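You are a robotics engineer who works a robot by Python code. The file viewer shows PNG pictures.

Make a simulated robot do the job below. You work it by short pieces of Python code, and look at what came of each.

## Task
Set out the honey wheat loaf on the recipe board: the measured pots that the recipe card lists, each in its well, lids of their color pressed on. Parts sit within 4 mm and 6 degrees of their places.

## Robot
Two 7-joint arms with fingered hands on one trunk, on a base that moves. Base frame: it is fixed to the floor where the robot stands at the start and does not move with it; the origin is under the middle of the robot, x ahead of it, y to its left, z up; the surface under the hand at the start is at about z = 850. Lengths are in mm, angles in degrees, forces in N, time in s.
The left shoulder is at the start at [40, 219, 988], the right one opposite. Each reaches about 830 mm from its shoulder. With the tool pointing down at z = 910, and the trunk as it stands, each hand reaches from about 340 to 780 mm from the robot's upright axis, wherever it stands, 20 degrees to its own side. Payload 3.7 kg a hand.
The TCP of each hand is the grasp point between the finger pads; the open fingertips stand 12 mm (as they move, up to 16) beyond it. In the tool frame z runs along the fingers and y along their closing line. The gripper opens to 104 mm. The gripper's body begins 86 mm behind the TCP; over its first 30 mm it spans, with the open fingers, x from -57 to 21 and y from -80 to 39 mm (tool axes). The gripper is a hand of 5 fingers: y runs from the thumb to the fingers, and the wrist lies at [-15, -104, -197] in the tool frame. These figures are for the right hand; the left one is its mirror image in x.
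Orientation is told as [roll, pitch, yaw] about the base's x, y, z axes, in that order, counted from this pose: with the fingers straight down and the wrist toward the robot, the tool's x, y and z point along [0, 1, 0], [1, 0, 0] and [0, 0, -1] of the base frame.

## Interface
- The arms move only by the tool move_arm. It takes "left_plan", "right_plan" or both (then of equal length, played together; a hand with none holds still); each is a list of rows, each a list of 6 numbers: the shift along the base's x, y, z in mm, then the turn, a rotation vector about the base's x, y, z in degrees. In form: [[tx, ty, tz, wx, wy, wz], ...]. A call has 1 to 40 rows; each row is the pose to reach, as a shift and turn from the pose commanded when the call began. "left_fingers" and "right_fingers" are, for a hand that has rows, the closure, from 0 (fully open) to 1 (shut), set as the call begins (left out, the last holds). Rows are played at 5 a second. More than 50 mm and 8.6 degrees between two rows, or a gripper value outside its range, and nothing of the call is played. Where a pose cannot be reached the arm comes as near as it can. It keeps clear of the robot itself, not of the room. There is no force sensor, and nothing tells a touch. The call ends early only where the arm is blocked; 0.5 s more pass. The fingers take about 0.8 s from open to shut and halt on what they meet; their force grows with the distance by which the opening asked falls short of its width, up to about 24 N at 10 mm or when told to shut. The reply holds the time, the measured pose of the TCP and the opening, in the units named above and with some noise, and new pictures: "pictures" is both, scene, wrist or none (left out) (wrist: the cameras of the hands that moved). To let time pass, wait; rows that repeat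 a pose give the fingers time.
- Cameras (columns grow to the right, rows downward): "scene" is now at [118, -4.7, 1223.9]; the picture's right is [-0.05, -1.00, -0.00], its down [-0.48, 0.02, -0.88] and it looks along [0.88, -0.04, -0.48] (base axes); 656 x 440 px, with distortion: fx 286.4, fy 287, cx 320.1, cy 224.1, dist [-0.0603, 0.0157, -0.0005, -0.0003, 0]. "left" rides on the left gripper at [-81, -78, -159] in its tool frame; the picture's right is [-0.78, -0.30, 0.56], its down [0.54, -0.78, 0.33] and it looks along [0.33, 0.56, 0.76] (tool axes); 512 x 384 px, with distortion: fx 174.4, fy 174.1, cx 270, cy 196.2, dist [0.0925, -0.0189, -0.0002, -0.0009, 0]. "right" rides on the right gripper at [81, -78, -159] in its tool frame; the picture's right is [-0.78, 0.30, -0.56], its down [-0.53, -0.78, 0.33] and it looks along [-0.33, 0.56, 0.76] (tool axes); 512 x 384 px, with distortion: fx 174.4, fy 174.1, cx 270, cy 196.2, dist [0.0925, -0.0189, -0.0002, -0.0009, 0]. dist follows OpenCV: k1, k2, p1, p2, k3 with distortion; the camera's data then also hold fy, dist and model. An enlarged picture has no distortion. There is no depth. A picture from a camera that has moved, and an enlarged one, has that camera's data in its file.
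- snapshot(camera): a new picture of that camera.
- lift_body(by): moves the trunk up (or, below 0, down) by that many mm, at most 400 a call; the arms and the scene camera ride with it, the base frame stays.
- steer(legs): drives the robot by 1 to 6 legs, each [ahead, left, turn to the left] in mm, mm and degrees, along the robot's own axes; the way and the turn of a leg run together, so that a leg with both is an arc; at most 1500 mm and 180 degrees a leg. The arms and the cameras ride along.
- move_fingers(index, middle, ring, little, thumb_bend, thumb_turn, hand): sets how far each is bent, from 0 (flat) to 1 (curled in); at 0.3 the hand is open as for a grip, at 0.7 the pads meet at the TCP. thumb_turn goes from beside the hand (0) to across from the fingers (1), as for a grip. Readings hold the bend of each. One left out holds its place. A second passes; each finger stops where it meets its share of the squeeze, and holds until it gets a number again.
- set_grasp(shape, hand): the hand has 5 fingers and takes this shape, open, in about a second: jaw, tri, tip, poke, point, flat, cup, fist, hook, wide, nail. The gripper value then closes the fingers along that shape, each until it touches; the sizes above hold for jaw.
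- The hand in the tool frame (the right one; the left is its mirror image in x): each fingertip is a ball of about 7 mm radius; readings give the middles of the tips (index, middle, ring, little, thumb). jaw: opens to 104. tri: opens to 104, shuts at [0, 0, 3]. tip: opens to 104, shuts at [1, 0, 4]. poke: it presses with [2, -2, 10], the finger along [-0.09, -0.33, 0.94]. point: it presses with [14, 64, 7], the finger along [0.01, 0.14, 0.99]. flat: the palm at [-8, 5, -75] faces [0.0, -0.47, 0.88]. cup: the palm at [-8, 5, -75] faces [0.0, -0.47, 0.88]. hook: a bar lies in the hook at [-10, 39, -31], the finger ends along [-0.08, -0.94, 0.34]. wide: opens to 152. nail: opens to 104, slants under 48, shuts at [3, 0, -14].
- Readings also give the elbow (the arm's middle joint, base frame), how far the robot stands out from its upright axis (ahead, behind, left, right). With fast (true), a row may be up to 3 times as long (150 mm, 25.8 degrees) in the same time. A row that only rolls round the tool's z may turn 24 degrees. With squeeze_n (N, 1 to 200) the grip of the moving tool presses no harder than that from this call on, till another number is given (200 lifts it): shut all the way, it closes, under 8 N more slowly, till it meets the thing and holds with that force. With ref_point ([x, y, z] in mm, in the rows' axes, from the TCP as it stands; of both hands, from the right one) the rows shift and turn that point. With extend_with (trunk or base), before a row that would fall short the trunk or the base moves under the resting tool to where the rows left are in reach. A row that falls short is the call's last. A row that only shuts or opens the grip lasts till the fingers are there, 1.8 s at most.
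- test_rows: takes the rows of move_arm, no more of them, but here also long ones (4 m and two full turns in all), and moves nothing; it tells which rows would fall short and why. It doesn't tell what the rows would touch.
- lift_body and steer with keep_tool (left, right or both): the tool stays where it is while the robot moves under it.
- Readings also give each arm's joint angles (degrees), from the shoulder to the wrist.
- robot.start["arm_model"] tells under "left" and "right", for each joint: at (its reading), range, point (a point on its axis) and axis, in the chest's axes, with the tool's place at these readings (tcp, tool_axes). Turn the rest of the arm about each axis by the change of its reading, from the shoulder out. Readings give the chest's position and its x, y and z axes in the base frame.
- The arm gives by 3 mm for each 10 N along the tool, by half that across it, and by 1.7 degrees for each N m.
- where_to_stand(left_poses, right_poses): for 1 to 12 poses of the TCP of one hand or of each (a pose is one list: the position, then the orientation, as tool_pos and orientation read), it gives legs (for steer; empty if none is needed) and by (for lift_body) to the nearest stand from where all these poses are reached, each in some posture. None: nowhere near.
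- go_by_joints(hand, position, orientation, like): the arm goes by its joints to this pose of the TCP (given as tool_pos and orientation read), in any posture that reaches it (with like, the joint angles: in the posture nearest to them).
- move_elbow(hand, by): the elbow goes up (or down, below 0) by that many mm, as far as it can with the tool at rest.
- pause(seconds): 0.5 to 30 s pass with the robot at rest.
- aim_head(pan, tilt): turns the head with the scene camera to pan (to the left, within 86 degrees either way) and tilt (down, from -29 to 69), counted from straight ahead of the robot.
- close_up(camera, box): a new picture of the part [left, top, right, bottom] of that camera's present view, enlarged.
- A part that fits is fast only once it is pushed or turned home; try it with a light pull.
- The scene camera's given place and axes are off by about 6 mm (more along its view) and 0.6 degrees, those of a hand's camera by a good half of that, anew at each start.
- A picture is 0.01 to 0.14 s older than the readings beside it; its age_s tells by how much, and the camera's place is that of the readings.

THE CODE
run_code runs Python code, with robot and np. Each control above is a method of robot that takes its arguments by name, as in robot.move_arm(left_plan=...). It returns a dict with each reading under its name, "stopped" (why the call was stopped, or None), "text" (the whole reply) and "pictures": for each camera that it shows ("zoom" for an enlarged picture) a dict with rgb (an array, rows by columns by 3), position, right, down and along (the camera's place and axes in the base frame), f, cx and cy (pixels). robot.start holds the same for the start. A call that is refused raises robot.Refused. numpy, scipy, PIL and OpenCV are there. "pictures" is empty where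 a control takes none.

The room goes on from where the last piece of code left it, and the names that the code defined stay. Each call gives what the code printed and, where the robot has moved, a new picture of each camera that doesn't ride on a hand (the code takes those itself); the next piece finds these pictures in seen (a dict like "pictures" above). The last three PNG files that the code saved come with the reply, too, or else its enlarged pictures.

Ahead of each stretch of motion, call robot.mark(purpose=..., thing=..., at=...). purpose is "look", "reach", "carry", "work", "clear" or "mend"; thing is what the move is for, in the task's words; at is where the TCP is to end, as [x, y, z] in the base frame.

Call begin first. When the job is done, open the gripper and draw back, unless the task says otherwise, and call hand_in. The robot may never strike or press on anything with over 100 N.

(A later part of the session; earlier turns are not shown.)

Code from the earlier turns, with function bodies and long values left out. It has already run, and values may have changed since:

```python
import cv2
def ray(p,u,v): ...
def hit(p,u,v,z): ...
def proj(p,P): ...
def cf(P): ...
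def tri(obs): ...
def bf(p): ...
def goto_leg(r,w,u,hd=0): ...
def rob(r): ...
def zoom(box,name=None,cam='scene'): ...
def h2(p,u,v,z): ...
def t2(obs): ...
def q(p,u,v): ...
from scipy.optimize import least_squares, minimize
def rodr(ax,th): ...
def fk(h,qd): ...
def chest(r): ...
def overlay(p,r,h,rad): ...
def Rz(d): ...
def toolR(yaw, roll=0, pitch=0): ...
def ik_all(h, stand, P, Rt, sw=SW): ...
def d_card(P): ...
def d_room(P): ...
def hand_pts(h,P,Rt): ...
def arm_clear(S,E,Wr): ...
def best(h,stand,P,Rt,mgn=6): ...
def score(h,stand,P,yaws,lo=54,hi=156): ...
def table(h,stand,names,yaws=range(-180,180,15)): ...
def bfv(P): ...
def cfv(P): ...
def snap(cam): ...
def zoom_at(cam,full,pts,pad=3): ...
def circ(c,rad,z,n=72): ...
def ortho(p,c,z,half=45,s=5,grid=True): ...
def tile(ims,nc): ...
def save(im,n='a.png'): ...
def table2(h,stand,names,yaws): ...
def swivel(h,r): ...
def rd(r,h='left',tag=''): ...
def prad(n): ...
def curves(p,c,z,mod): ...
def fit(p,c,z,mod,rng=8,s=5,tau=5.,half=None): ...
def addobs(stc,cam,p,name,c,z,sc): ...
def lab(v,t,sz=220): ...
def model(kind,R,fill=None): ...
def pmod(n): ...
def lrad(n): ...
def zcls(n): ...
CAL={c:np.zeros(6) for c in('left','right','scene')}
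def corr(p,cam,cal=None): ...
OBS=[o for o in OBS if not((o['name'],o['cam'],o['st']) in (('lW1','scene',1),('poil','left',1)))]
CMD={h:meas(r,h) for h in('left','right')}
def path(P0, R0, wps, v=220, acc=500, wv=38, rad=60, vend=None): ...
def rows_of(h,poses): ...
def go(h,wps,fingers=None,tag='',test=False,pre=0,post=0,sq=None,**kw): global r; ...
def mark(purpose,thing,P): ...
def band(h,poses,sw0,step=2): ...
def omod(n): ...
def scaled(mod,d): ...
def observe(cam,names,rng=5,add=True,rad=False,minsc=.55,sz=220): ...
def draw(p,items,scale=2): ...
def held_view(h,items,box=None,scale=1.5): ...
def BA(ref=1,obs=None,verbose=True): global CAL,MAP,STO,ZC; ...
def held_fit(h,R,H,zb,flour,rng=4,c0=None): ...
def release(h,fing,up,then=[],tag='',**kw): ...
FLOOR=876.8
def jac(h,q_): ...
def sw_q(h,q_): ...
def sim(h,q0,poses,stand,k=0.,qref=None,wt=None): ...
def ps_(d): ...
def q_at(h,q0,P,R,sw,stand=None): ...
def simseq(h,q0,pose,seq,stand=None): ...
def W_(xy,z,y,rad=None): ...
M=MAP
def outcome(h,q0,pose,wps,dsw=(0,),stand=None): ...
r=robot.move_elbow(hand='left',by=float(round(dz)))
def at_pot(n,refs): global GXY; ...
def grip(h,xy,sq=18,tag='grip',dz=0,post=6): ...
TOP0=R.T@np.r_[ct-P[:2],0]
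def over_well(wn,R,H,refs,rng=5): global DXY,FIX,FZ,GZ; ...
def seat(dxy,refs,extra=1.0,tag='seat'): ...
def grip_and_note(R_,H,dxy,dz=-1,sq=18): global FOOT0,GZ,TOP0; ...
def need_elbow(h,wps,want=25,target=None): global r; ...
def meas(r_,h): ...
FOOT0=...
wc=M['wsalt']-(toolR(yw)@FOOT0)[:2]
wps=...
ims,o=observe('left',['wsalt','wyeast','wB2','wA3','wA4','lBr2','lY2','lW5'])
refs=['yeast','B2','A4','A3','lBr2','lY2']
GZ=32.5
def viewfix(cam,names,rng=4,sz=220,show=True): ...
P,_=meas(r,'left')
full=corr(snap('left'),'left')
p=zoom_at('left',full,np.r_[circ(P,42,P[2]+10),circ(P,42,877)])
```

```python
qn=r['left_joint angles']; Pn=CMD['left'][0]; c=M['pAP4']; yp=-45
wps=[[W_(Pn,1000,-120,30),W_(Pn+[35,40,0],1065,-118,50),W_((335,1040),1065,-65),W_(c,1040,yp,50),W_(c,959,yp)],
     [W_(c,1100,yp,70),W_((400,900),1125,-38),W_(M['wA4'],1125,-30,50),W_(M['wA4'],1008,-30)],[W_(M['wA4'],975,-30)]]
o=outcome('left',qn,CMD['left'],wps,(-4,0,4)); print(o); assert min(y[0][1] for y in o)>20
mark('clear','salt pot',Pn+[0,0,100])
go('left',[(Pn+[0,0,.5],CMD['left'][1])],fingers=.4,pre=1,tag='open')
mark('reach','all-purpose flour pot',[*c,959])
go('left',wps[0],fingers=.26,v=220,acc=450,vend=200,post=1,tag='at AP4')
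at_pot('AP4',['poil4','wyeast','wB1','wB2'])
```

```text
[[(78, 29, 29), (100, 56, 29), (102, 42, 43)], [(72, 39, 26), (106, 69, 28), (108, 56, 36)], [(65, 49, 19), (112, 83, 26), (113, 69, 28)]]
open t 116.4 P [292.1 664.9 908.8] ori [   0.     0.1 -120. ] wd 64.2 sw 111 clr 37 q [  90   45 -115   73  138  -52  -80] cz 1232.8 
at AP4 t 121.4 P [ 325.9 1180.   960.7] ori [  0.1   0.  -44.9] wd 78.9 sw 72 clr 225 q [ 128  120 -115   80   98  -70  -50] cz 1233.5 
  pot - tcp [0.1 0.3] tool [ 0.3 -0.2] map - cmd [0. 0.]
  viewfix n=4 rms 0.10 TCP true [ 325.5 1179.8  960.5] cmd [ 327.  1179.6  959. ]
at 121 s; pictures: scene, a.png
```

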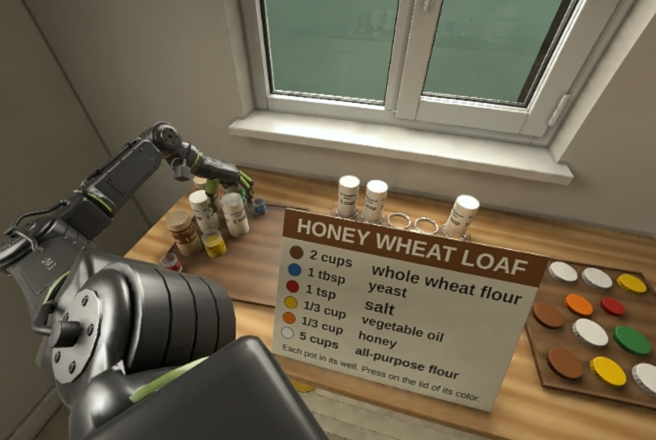

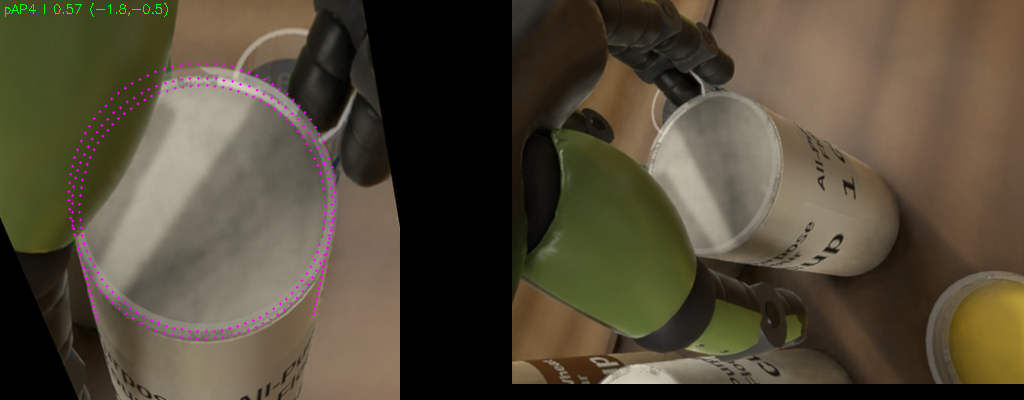

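```python
def carry_flour(wn,yp,yw,refs,thing,via=(400,900),dxy=(0,0)):
    global FOOT0,wc
    grip_and_note(27,117,np.array(dxy),dz=0)
    if np.linalg.norm(FOOT0-TOP0)>3 or np.linalg.norm(FOOT0)>4.5: FOOT0=np.array([0,-1.5,0])
    c=CMD['left'][0]; wc=M['w'+wn]-(toolR(yw)@FOOT0)[:2]; zh=ZC['ring']+GZ+24
    wps=[[W_(c,1120,yp,35)]+([W_(via,1125,(yp+yw)/2)] if via else [])+[W_(wc,1125,yw,30),W_(wc,zh,yw)],[W_(wc,975,yw)]]
    o=outcome('left',r['left_joint angles'],CMD['left'],wps,(-4,0,4)); print(o)
    assert min(x[1] for y in o for x in y)>15
    mark('carry',thing,[*wc,FLOOR+GZ])
    go('left',wps[0],v=210,acc=380,vend=220,post=1,tag='over '+wn)
    over_well(wn,27,117,refs)
carry_flour('A4',-45,-30,['A3','lW1','lW2','yeast','B2'],'all-purpose flour pot',dxy=(.6,0))
```

```text
grip t 124.5 P [ 326.6 1179.3  959.1] ori [  0.1   0.  -44.9] wd 44.6 sw 72 clr 224 q [ 128  120 -115   80   98  -70  -50] cz 1233.5 
  tips [[-9.5, 29.8, 4.2], [8.3, 29.0, 4.3], [24.6, -4.7, -65.4], [37.5, -6.1, -69.7], [-0.2, -32.8, 2.9]]
  GZ 98.84109062684126 foot [ 0.6 -1.5  0. ] top [-1.3 -2.6 -0. ]
[[(108, 74, 24), (110, 61, 33)], [(105, 66, 25), (106, 52, 37)], [(102, 58, 27), (103, 45, 42)]]
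over A4 t 129.4 P [ 470.2  667.8 1009.3] ori [  0.1   0.  -30.1] wd 43.9 sw 105 clr 71 q [  99   43 -110   66   80  -48   36] cz 1228.7 
wyeast out of view
wB2 out of view
  viewfix n=3 rms 0.17 TCP true [ 470.5  667.9 1010.1] cmd [ 471.   668.5 1007.8]
  slip 0.1 GZ 98.9 foot [468.6 668.7 911.2] foot moved [-0.9 -0.6 -0. ] top moved [ 0.  -0.1  0. ] ring direct [-0.1 -0. ] need [1.3 1. ]
at 129 s; pictures: scene, a.png
```

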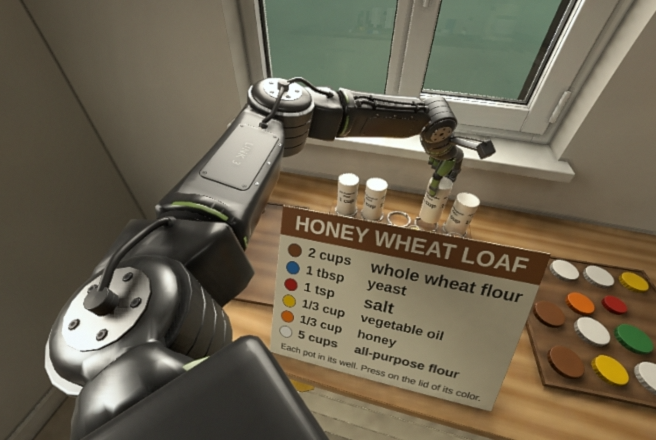

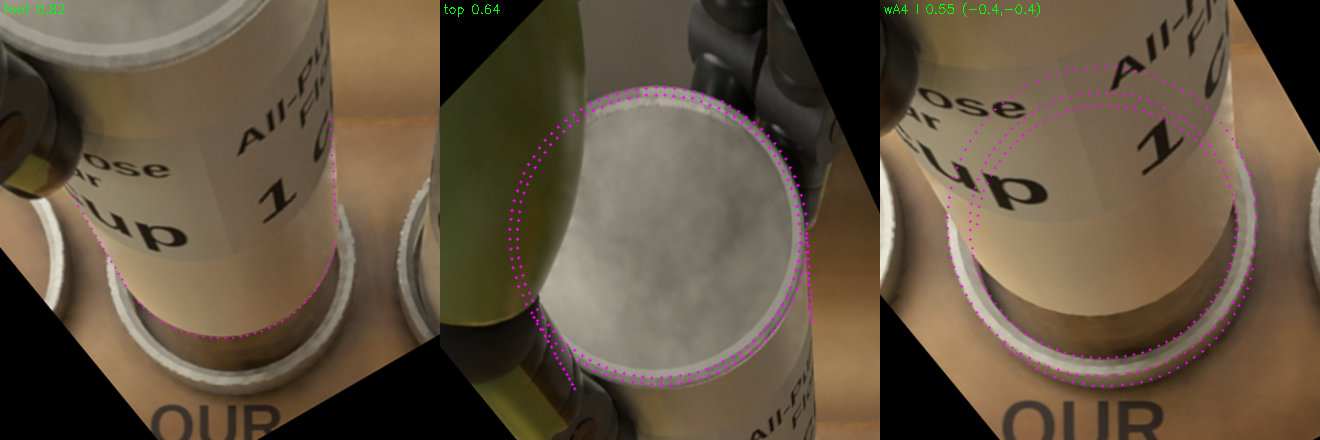

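```python
seat(DXY,['A3'],extra=.8)
qn=r['left_joint angles']; Pn=CMD['left'][0]; c=M['pAP5']; yp=-62
wps=[[W_(Pn,1065,-30,35),W_((370,1040),1065,-48),W_(c,1045,yp,50),W_(c,959,yp)]]
o=outcome('left',qn,CMD['left'],wps,(-4,0,4)); print(o)
```

```text
seat t 131.0 P [472.3 668.5 973.8] ori [  0.1   0.  -30.1] wd 43.9 sw 106 clr 54 q [  94   42 -110   64   78  -44   37] cz 1228.7 
  viewfix n=1 rms 0.06 TCP true [472.5 668.5 974.2] cmd [472.3 669.5 972.5]
  foot z 875.3203121819266
[[(88, 47, 25)], [(82, 57, 23)], [(78, 65, 21)]]
at 131 s; pictures: scene, b.png
```

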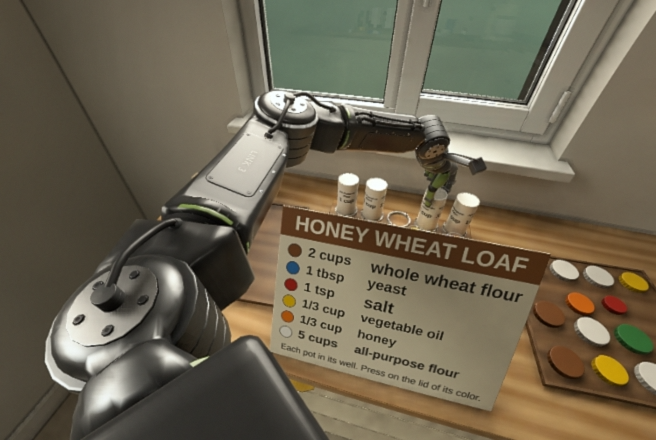

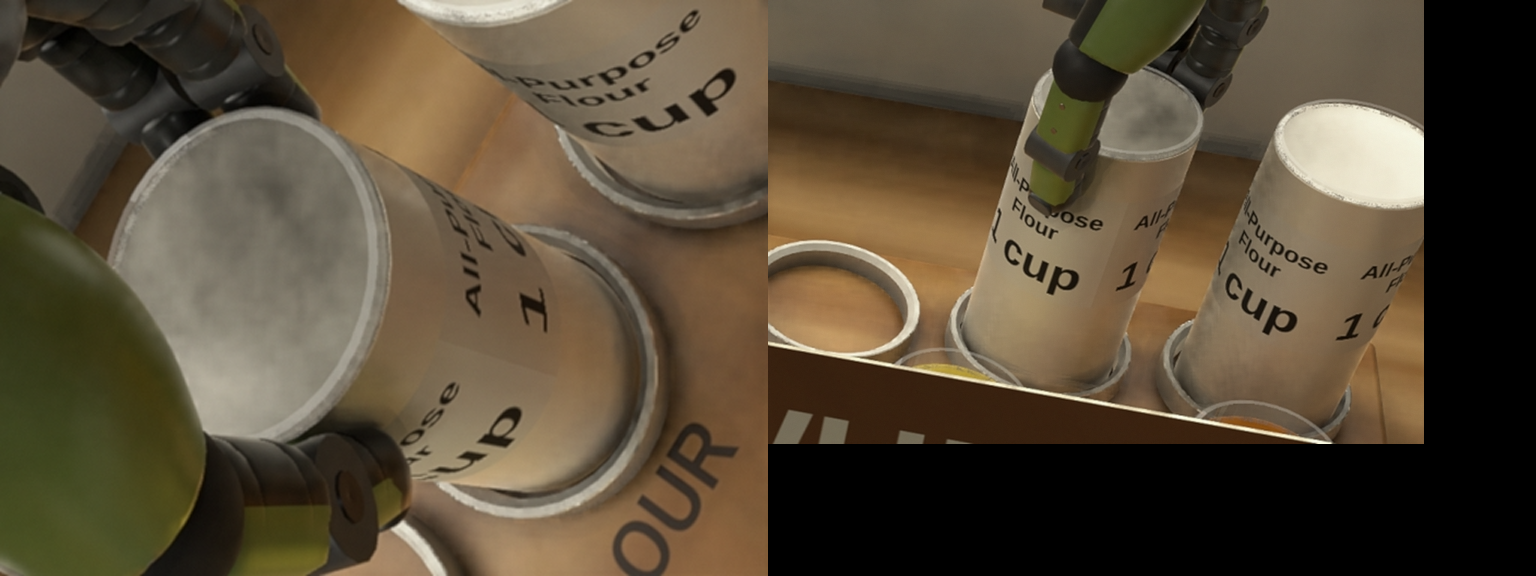

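```python
mark('clear','all-purpose flour pot',Pn+[0,0,90])
go('left',[(Pn+[0,0,1],CMD['left'][1])],fingers=.27,pre=1,tag='open')
mark('reach','all-purpose flour pot',[*c,959])
go('left',wps[0],v=220,acc=450,vend=200,post=1,tag='at AP5')
at_pot('AP5',['poil4','pWW1','wyeast','wB1','wB2'])
```

```text
open t 132.5 P [472.8 669.4 975. ] ori [  0.1   0.  -30.1] wd 79.2 sw 106 clr 54 q [  94   43 -110   65   78  -44   38] cz 1228.7 
at AP5 t 137.5 P [ 312.7 1268.9  959.4] ori [ -0.2   0.1 -61.8] wd 79.2 sw 80 clr 213 q [ 122  109 -114   47  115  -85  -88] cz 1227.6 
  pot - tcp [ 1.5 -0.8] tool [1.  1.5] map - cmd [0. 0.]
  viewfix n=5 rms 0.17 TCP true [ 311.1 1268.4  958.2] cmd [ 313.9 1267.8  959. ]
at 138 s; pictures: scene, a.png
```

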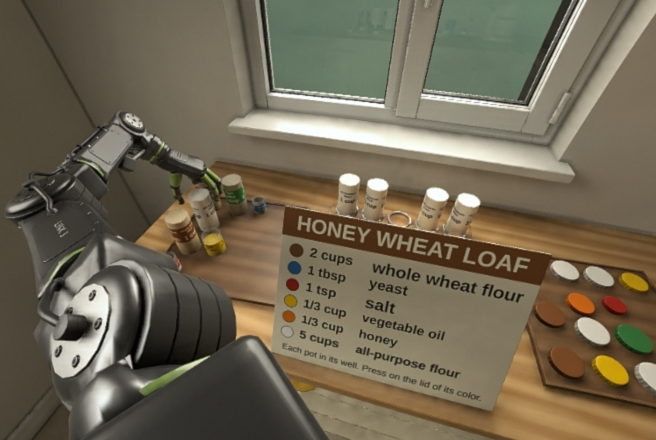

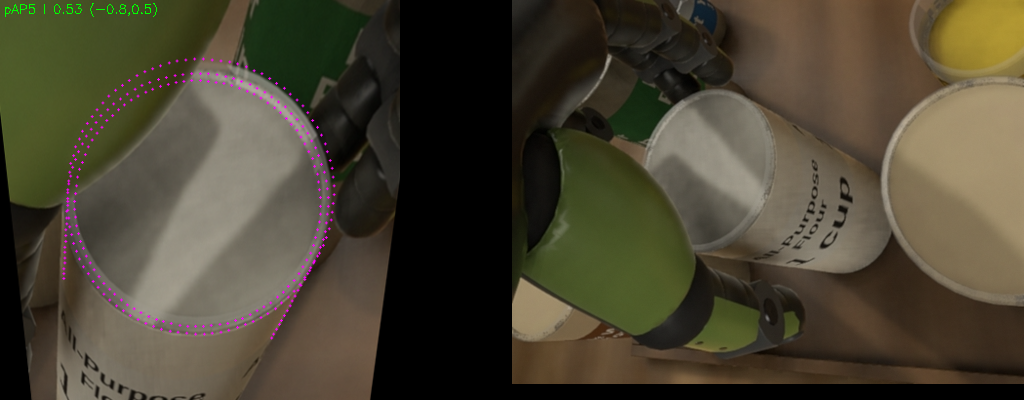

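```python
carry_flour('A3',-62,-20,['B2','yeast','lW1','lW2','lBr1'],'all-purpose flour pot',dxy=(1.8,-.8))
```

```text
grip t 139.4 P [ 314.7 1267.6  959.3] ori [ -0.2   0.1 -61.8] wd 48.3 sw 80 clr 213 q [ 122  109 -115   47  116  -85  -88] cz 1227.6 
  tips [[-9.0, 29.6, 4.3], [7.8, 30.9, 2.9], [25.8, -7.0, -56.6], [36.2, -8.0, -62.8], [0.2, -34.4, 3.4]]
  GZ 98.18338238364731 foot [ 1.9 -1.7 -0. ] top [ 0.1 -2.8  0. ]
[[(102, 74, 10), (104, 62, 38)], [(99, 65, 11), (101, 53, 43)], [(97, 61, 12), (99, 49, 46)]]
over A3 t 144.3 P [ 471.1  742.  1008.6] ori [  0.    0.3 -20.2] wd 44.7 sw 97 clr 64 q [  94   55 -100   76   68  -55   46] cz 1231.4 
wyeast out of view
lW1 out of view
lW2 out of view
  viewfix n=1 rms 0.05 TCP true [ 470.4  742.8 1010.1] cmd [ 470.6  743.4 1007.1]
  slip 0.3 GZ 98.5 foot [468.3 743.9 911.6] foot moved [-1.7 -0.6  0. ] top moved [-0.2  0.   0. ] ring direct [-0.6  0.2] need [1. 2.]
at 144 s; pictures: scene, a.png
```

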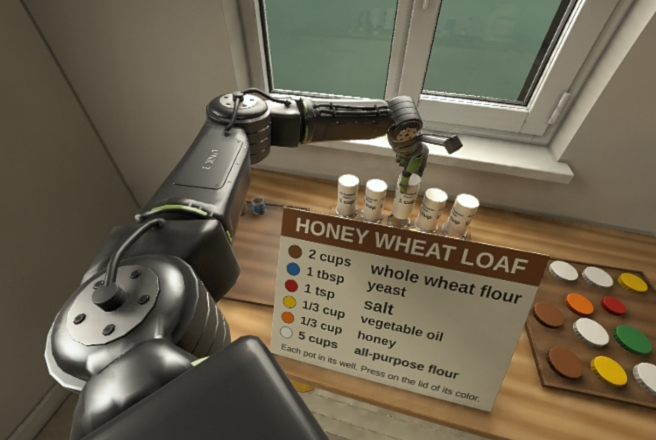

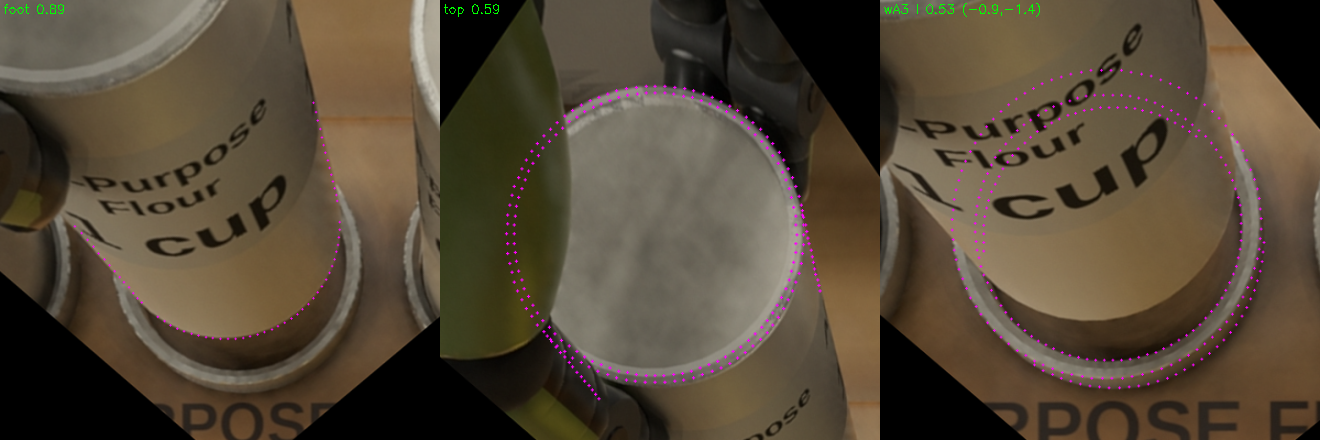

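```python
seat(DXY,['B2'],extra=.2)
P,R=meas(r,'left'); tp=lambda X:np.array(X,float)@R.T+P
full=corr(snap('scene'),'scene'); p=corr(zoom_at('scene',full,tp([[-50,-60,20],[70,-60,20],[-50,-60,-130],[70,40,-130]])),'scene')
it=[]
for z in (0,-20,-40,-60,-80,-100): it.append((tp([[x,-50,z] for x in (-20,-10,0,10,20)]),(255,0,0))); it.append((tp([[x,-8,z] for x in (30,40,50,60)]),(0,255,255)))
save(draw(p,it,2),'a.png')
```

```text
seat t 145.9 P [471.6 744.5 972.9] ori [  0.    0.3 -20.2] wd 44.7 sw 99 clr 51 q [  90   54 -100   75   66  -52   48] cz 1231.5 
  viewfix n=1 rms 0.08 TCP true [471.6 745.3 973.8] cmd [471.6 745.4 972.1]
  foot z 875.3643033467343
at 146 s; pictures: scene, b.png, a.png
```

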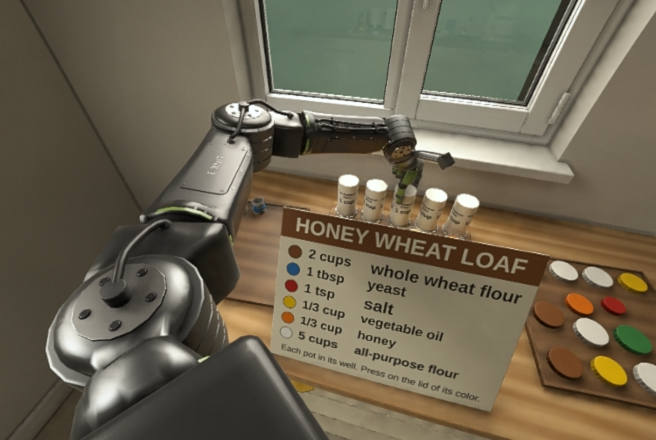

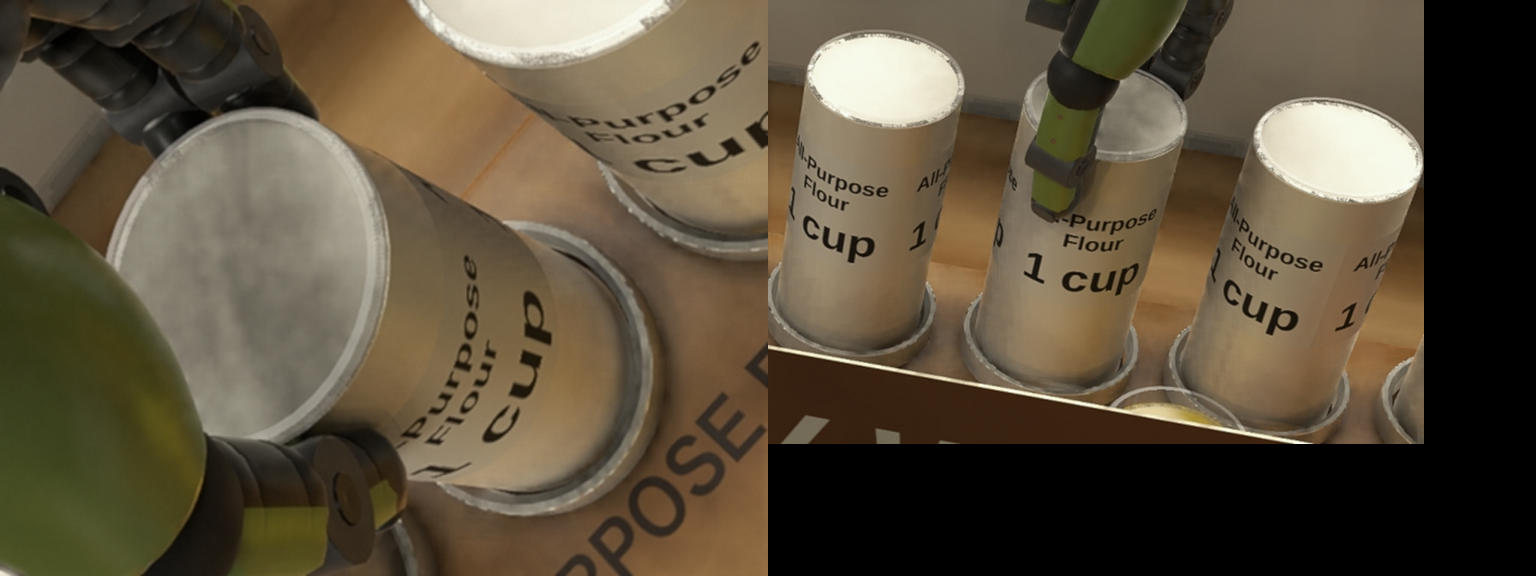

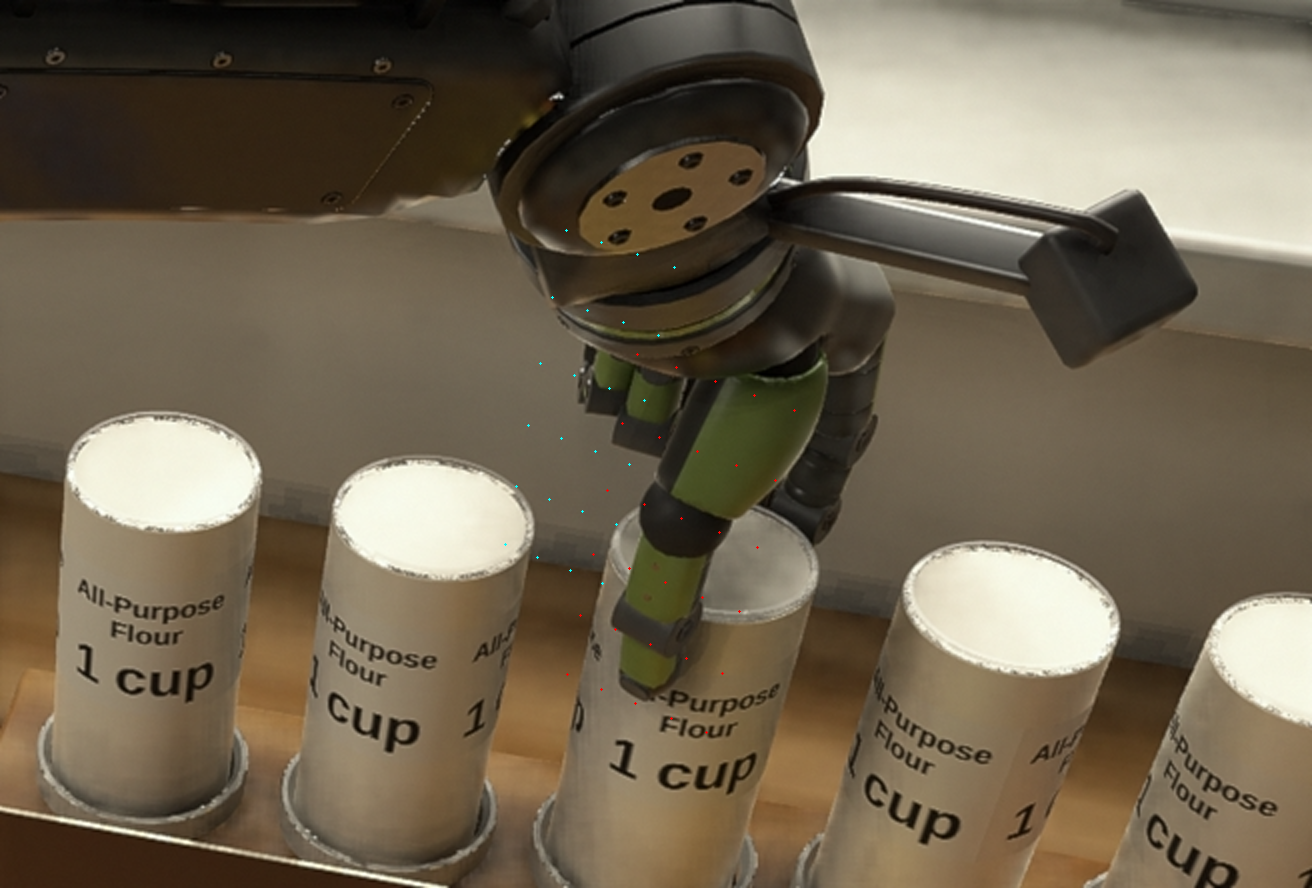

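```python
qn=r['left_joint angles']; Pn=CMD['left'][0]; c=M['pyeast']; yp=-32; ex=toolR(yp)[:2,0]
print(toolR(yp).T@np.r_[M['prye']-c,0])
wps=[[W_(Pn,1062,-20,35),W_(c-ex*22,1050,yp,70),W_(c-ex*16,905,yp,12),W_(c-ex*3,896,yp)]]
o=outcome('left',qn,CMD['left'],wps,(-4,0,4)); print(o)
mark('clear','all-purpose flour pot',Pn+[0,0,90])
go('left',[(Pn+[0,0,1],CMD['left'][1])],fingers=.33,pre=1,tag='open')
mark('reach','yeast pot',[*c,896])
go('left',wps[0],v=200,acc=450,vend=120,post=1,tag='at yeast')
at_pot('yeast',['poil4','wyeast','wB1','wB2'])
pl=snap('left'); save(cv2.resize(pl['rgb'],None,fx=2,fy=2,interpolation=cv2.INTER_CUBIC),'b.png')
```

```text
[ 44.4 -47.8   0. ]
[[(116, 43, 24)], [(114, 53, 17)], [(111, 61, 12)]]
open t 147.4 P [471.8 744.4 973.3] ori [  0.    0.3 -20.2] wd 71.5 sw 100 clr 53 q [  90   54 -102   75   66  -51   48] cz 1231.7 
at yeast t 151.9 P [ 415.5 1150.8  897.6] ori [  0.2   0.3 -31.9] wd 71.5 sw 113 clr 194 q [  98   96 -125   65  131  -36  -50] cz 1230.3 
  pot - tcp [0.4 3.6] tool [ 3.3 -1.6] map - cmd [1.6 2.5]
poil4 out of view
wyeast out of view
wB2 out of view
  viewfix: none
at 152 s; pictures: scene, a.png, b.png
```

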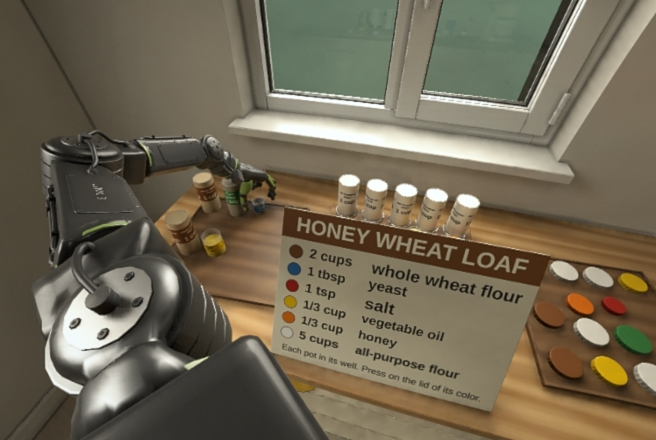

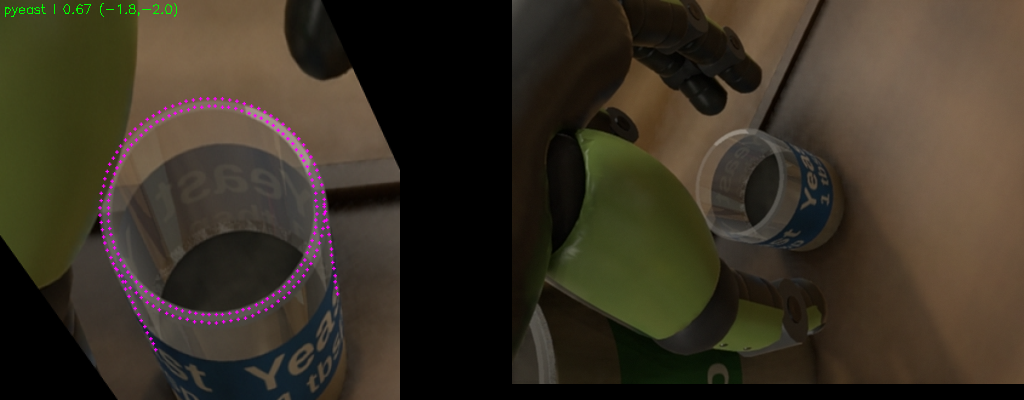

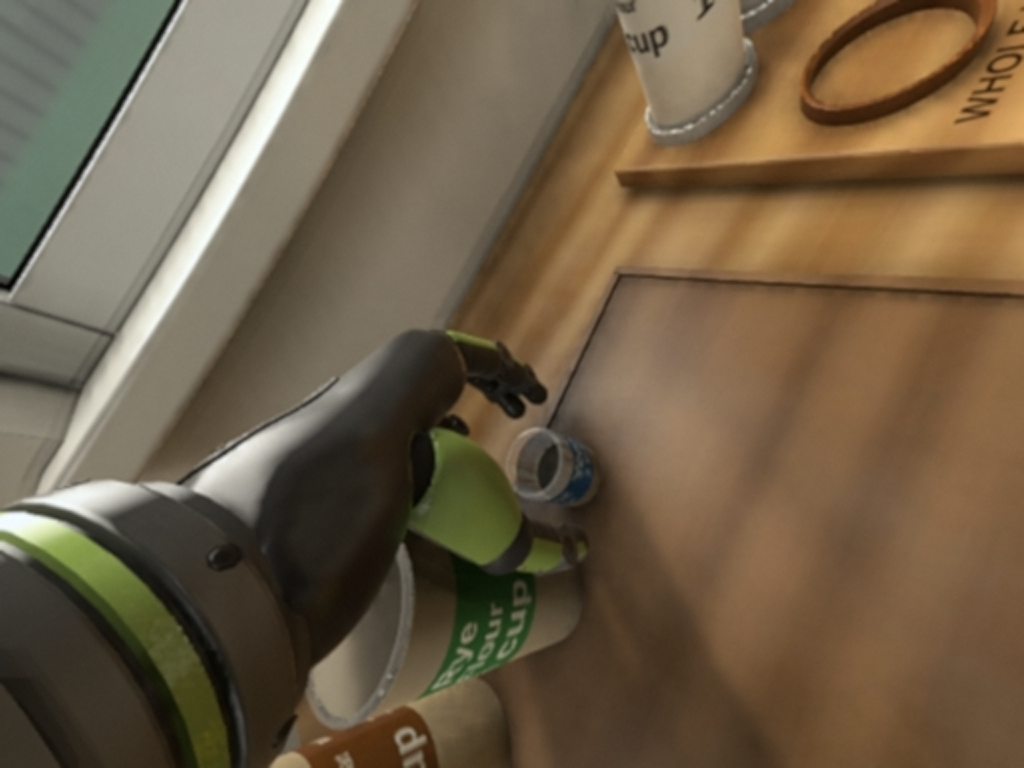

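```python
grip_and_note(18,46.5,ex*2.6,dz=-.5,sq=14)
if np.linalg.norm(FOOT0-TOP0)>2.5: FOOT0=TOP0.copy()
c=CMD['left'][0]; yw=-120; wc=M['wyeast']-(toolR(yw)@FOOT0)[:2]; zh=ZC['ring']+GZ+22
wps=[[W_(c[:2]-ex*3,c[2]+12,yp,6),W_(c[:2]-ex*45,990,yp,40),W_((345,1000),1050,-85),W_(wc+[20,30],1050,yw,40),W_(wc,990,yw,30),W_(wc,zh,yw)],[W_(wc,910,yw)]]
o=outcome('left',r['left_joint angles'],CMD['left'],wps,(-4,0,4)); print(o)
assert min(x[1] for y in o for x in y)>15
mark('carry','yeast pot',[*wc,FLOOR+GZ])
go('left',wps[0],v=200,acc=300,vend=200,post=1,tag='over yeast well')
over_well('yeast',18,46.5,['B1','B2','lBr2','lY2'])
```

```text
grip t 153.8 P [ 415.3 1152.8  897. ] ori [  0.2   0.2 -31.9] wd 29.4 sw 114 clr 196 q [  98   96 -125   65  132  -36  -51] cz 1230.3 
  tips [[-8.7, 19.6, 4.5], [8.6, 19.9, 4.4], [25.0, -7.4, -54.8], [36.1, -7.5, -62.5], [0.5, -27.5, 3.4]]
  GZ 36.01136405695047 foot [3.4 0.  0. ] top [ 0.  -3.7  0. ]
[[(107, 50, 12), (110, 38, 29)], [(102, 45, 24), (105, 33, 34)], [(98, 41, 30), (101, 30, 38)]]
over yeast well t 158.3 P [286.6 818.8 943.3] ori [   0.1   -0.3 -119.7] wd 27.7 sw 101 clr 48 q [  86   72 -102   88  128  -64  -82] cz 1236.8 
  viewfix n=2 rms 0.10 TCP true [286.8 819.8 943.5] cmd [287.3 818.4 942.9]
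  slip -0.9 GZ 35.2 foot [287.5 822.7 908.4] foot moved [-0.9  0.9 -0. ] top moved [-0.6  0.6 -0. ] ring direct [0.8 0.1] need [ 2.1 -1.1]
at 158 s; pictures: scene, a.png
```

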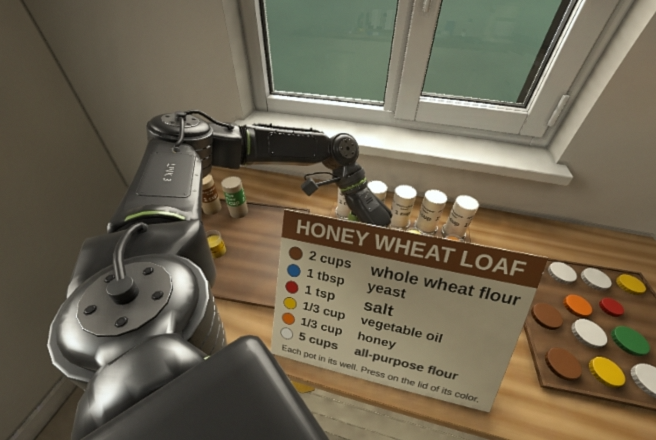

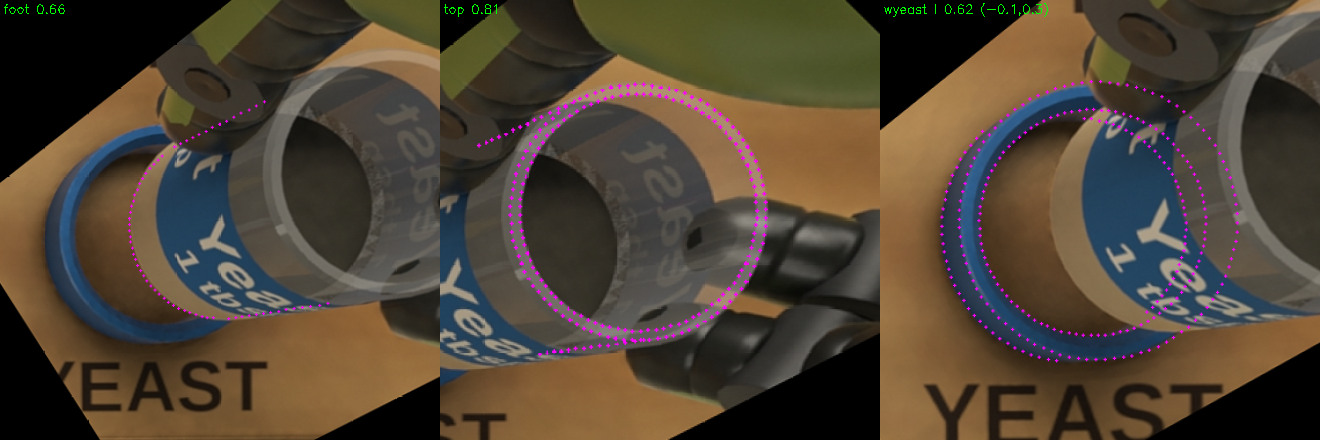

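```python
GZ=35.6; FZ=907.9
seat([2.0,-.8],['B2'],extra=.4)
qn=r['left_joint angles']; Pn=CMD['left'][0]; c=M['pWW1']; yp=-65
wps=[[W_(Pn,1000,-120,30),W_(Pn+[30,50,0],1050,-115,50),W_((290,1100),1050,-80),W_(c,1040,yp,50),W_(c,959,yp)]]
o=outcome('left',qn,CMD['left'],wps,(-4,0,4)); print(o)
```

```text
seat t 159.8 P [288.6 816.3 912.4] ori [   0.1   -0.3 -119.7] wd 27.8 sw 105 clr 36 q [  85   70 -106   85  130  -60  -86] cz 1233.9 
  viewfix n=1 rms 0.05 TCP true [288.9 817.5 913.2] cmd [289.3 817.6 911.4]
  foot z 877.5821810248973
[[(91, 34, 23)], [(82, 38, 22)], [(73, 42, 18)]]
at 160 s; pictures: scene, b.png
```

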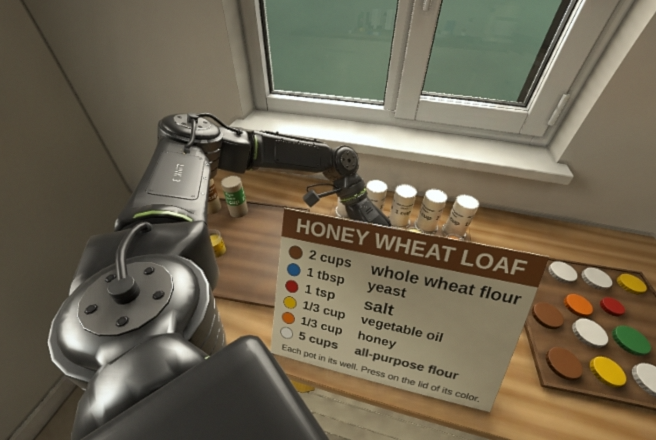

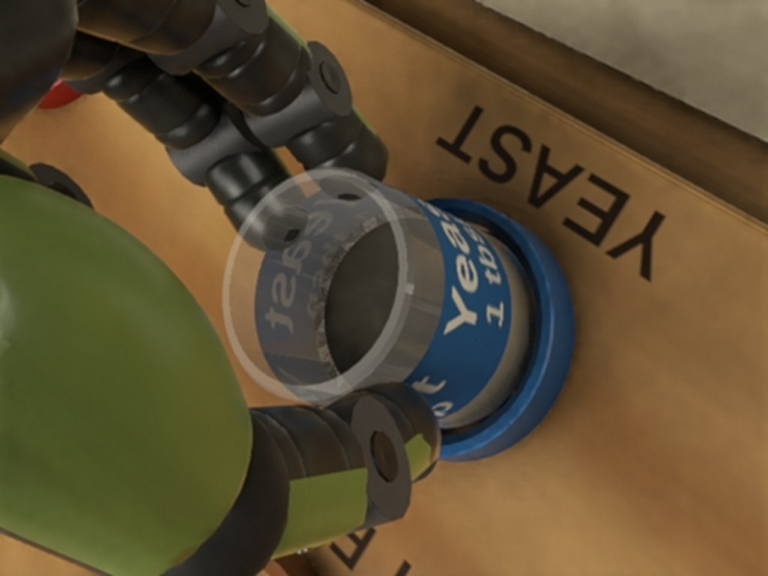

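```python
mark('clear','yeast pot',Pn+[0,0,100])
go('left',[(Pn+[0,0,-.3],CMD['left'][1])],fingers=.4,pre=1,tag='open')
mark('reach','whole wheat flour pot',[*c,959])
go('left',wps[0],fingers=.25,v=220,acc=450,vend=200,post=1,tag='at WW1')
at_pot('WW1',['poil4','psaltT','wB1','wB2'])
```

```text
open t 161.4 P [289.1 816.1 912.2] ori [   0.1   -0.3 -119.7] wd 63.8 sw 105 clr 36 q [  85   70 -106   85  130  -60  -86] cz 1233.9 
at WW1 t 165.5 P [ 224.9 1274.   962.1] ori [ -0.1   0.2 -65.1] wd 79.8 sw 82 clr 242 q [ 109  125 -103   67  116  -86  -87] cz 1228.2 
  pot - tcp [ 2.5 -1.4] tool [1.7 2.3] map - cmd [0. 0.]
  viewfix n=4 rms 0.17 TCP true [ 223.6 1273.8  960.7] cmd [ 225.3 1272.2  959. ]
at 166 s; pictures: scene, a.png
```

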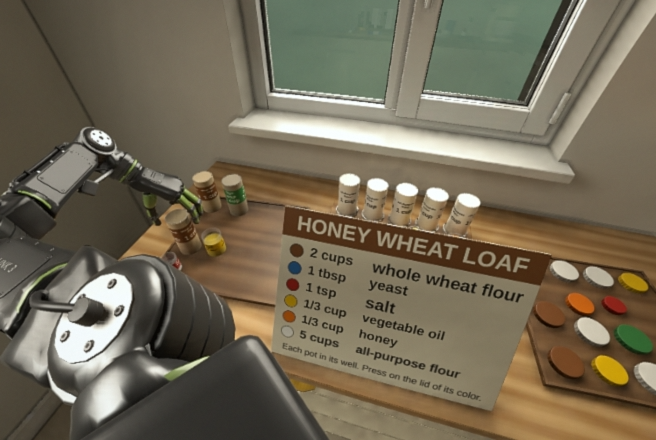

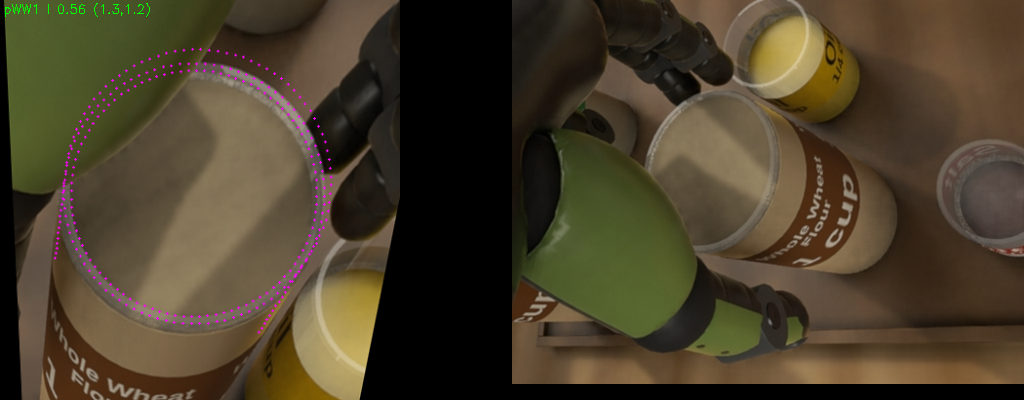

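```python
def carry_flour(wn,yp,yw,refs,thing,via,dxy,zc):
    global FOOT0,wc
    grip_and_note(27,117,np.array(dxy),dz=-.5)
    if np.linalg.norm(FOOT0-TOP0)>3 or np.linalg.norm(FOOT0)>4.5: FOOT0=np.array([0,-1.5,0])
    c=CMD['left'][0]; wc=M['w'+wn]-(toolR(yw)@FOOT0)[:2]; zh=ZC['ring']+GZ+24
    wps=[[W_(c,zc,yp,35),W_(via,zc,(yp+yw)/2),W_(wc,zc,yw,40),W_(wc,zh,yw)],[W_(wc,975,yw)]]
    o=outcome('left',r['left_joint angles'],CMD['left'],wps,(-4,0,4)); print(o)
    assert min(x[1] for y in o for x in y)>15
    mark('carry',thing,[*wc,FLOOR+GZ])
    go('left',wps[0],v=210,acc=380,vend=220,post=1,tag='over '+wn)
    over_well(wn,27,117,refs)
carry_flour('B2',-65,-60,['B1','lW1','lBr1','lW4'],'whole wheat flour pot',(360,980),(1.3,-1.2),1065)
```

```text
grip t 167.4 P [ 225.2 1272.8  958.9] ori [  0.    0.2 -65.1] wd 46.3 sw 82 clr 242 q [ 109  125 -103   68  116  -86  -87] cz 1228.2 
  tips [[-9.2, 28.0, 3.6], [9.1, 27.5, 3.6], [25.6, -6.7, -58.1], [36.4, -7.8, -63.6], [0.1, -34.1, 2.6]]
  GZ 98.02869969972653 foot [ 1.4 -2.4  0. ] top [-0.4 -3.7  0. ]
[[(96, 72, 19), (99, 56, 43)], [(94, 71, 21), (97, 55, 48)], [(93, 69, 23), (96, 53, 50)]]
over B2 t 171.7 P [ 375.9  818.8 1009. ] ori [  0.1   0.1 -60. ] wd 43.8 sw 92 clr 71 q [ 85  78 -89  95  94 -50  -9] cz 1234.2 
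lW4 out of view
  viewfix n=2 rms 0.04 TCP true [ 375.   820.3 1007.7] cmd [ 375.3  818.8 1007. ]
  slip 0.2 GZ 98.2 foot [374.  823.3 909.5] foot moved [-0.7 -0.7 -0. ] top moved [ 0.1 -0.3 -0. ] ring direct [-0.7  0.4] need [ 0.9 -1.4]
at 172 s; pictures: scene, a.png
```

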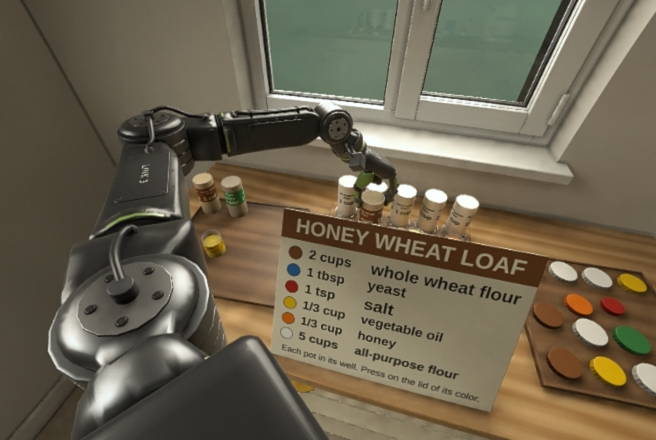

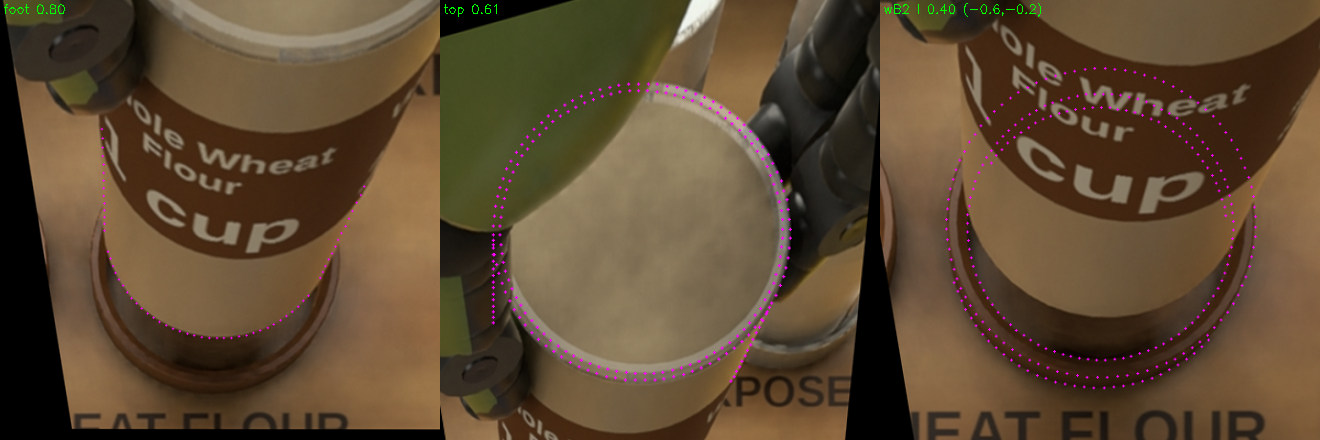

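```python
seat(DXY,['B1'],extra=.5)
qn=r['left_joint angles']; Pn=CMD['left'][0]; c=M['pWW2']; yp=-15
wps=[[W_(Pn,1060,-60,35),W_((360,1080),1055,-38),W_(c,1045,yp,40),W_(c,959,yp)]]
o=outcome('left',qn,CMD['left'],wps,(-4,0,4)); print(o); go('left',wps[0],test=True);
```

```text
seat t 173.3 P [376.8 815.9 974.5] ori [  0.    0.1 -60. ] wd 43.8 sw 95 clr 54 q [ 81  77 -90  94  93 -44 -10] cz 1234.2 
  viewfix n=1 rms 0.05 TCP true [376.4 818.2 973.6] cmd [376.1 817.4 973.8]
  foot z 875.372948390525
[[(110, 52, 31)], [(102, 57, 34)], [(91, 61, 30)]]
rows 17 hand clr 51 every row is in reach
at 173 s; pictures: scene, b.png
```

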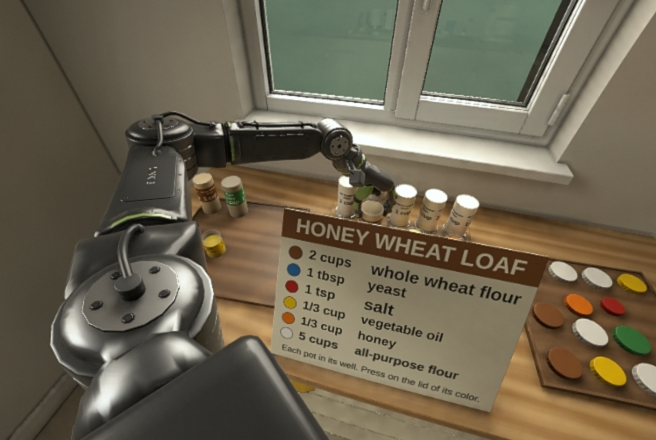

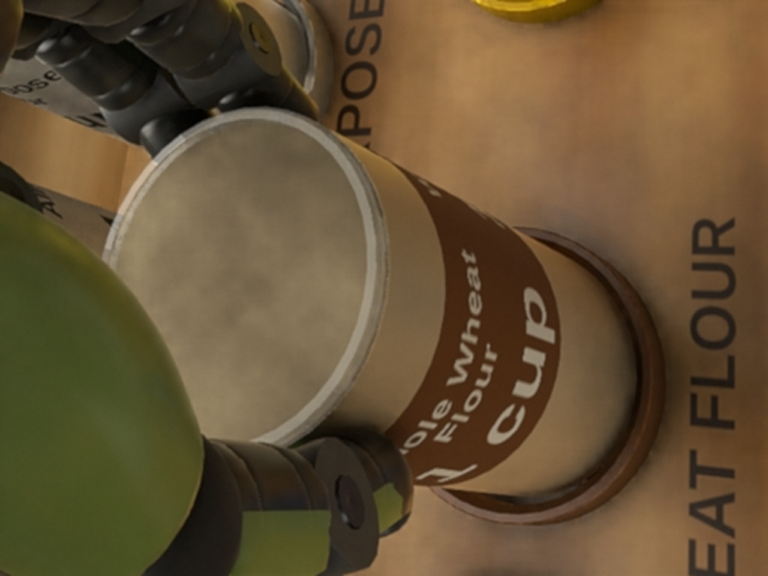

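```python
mark('clear','whole wheat flour pot',Pn+[0,0,90])
go('left',[(Pn+[0,0,1],CMD['left'][1])],fingers=.26,pre=1,tag='open')
mark('reach','whole wheat flour pot',[*c,959])
go('left',wps[0],v=220,acc=450,vend=200,post=1,tag='at WW2')
at_pot('WW2',['poil4','prye','psaltT'])
```

```text
open t 174.9 P [375.2 817.5 975.6] ori [  0.1   0.1 -60. ] wd 79.5 sw 95 clr 54 q [ 81  77 -90  94  93 -45 -10] cz 1234.2 
at WW2 t 179.2 P [ 389.1 1305.   961.4] ori [ -0.1   0.3 -14.8] wd 79.5 sw 103 clr 219 q [  94  105 -109   50  125  -49  -46] cz 1228.1 
  pot - tcp [0.9 0.5] tool [0.7 0.7] map - cmd [0. 0.]
poil4 out of view
  viewfix n=1 rms 0.08 TCP true [ 388.4 1304.3  960.7] cmd [ 388.6 1305.   959. ]
at 179 s; pictures: scene, a.png
```

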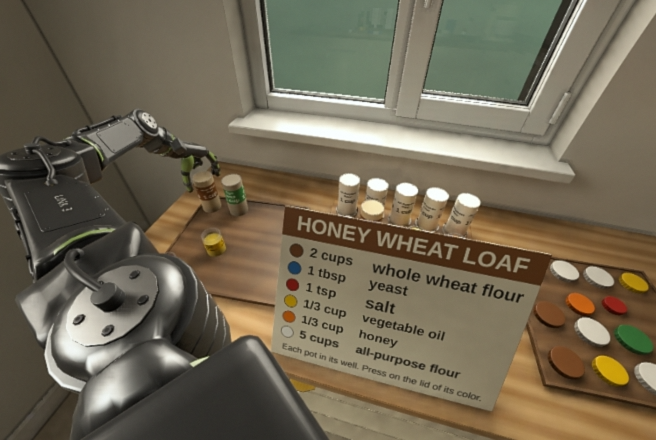

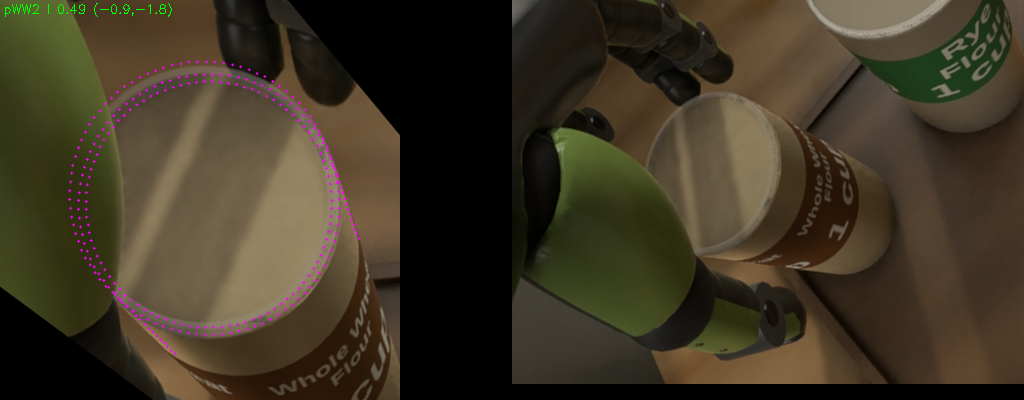

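```python
carry_flour('B1',-15,-36,['lBr1','lW4'],'whole wheat flour pot',(370,1100),(.5,.5),1120)
```

```text
grip t 181.7 P [ 388.  1305.8  959.7] ori [ -0.1   0.3 -14.8] wd 44.7 sw 103 clr 219 q [  95  105 -109   50  125  -49  -47] cz 1228.1 
  tips [[-8.4, 30.9, 3.8], [9.1, 29.2, 4.0], [25.4, -6.8, -63.1], [36.1, -6.7, -68.0], [0.6, -33.1, 2.8]]
  GZ 98.9531750221031 foot [ 1.7 -1.   0. ] top [-0.5 -2.2  0. ]
[[(93, 68, 36), (97, 50, 40)], [(93, 68, 38), (96, 50, 40)], [(92, 68, 36), (96, 50, 40)]]
over B1 t 186.3 P [ 373.   895.7 1010. ] ori [ -0.1   0.3 -35.9] wd 43.5 sw 92 clr 69 q [ 66  89 -69 105  77 -52  20] cz 1227.5 
lBr1 out of view
lW4 out of view
  viewfix: none
  slip -0.1 GZ 98.8 foot [371.4 895.7 910.4] foot moved [-1.4 -0.   0. ] top moved [-0.1  0.1 -0. ] ring direct [-1.1 -1.6] need [3.5 1.9]
at 186 s; pictures: scene, a.png
```

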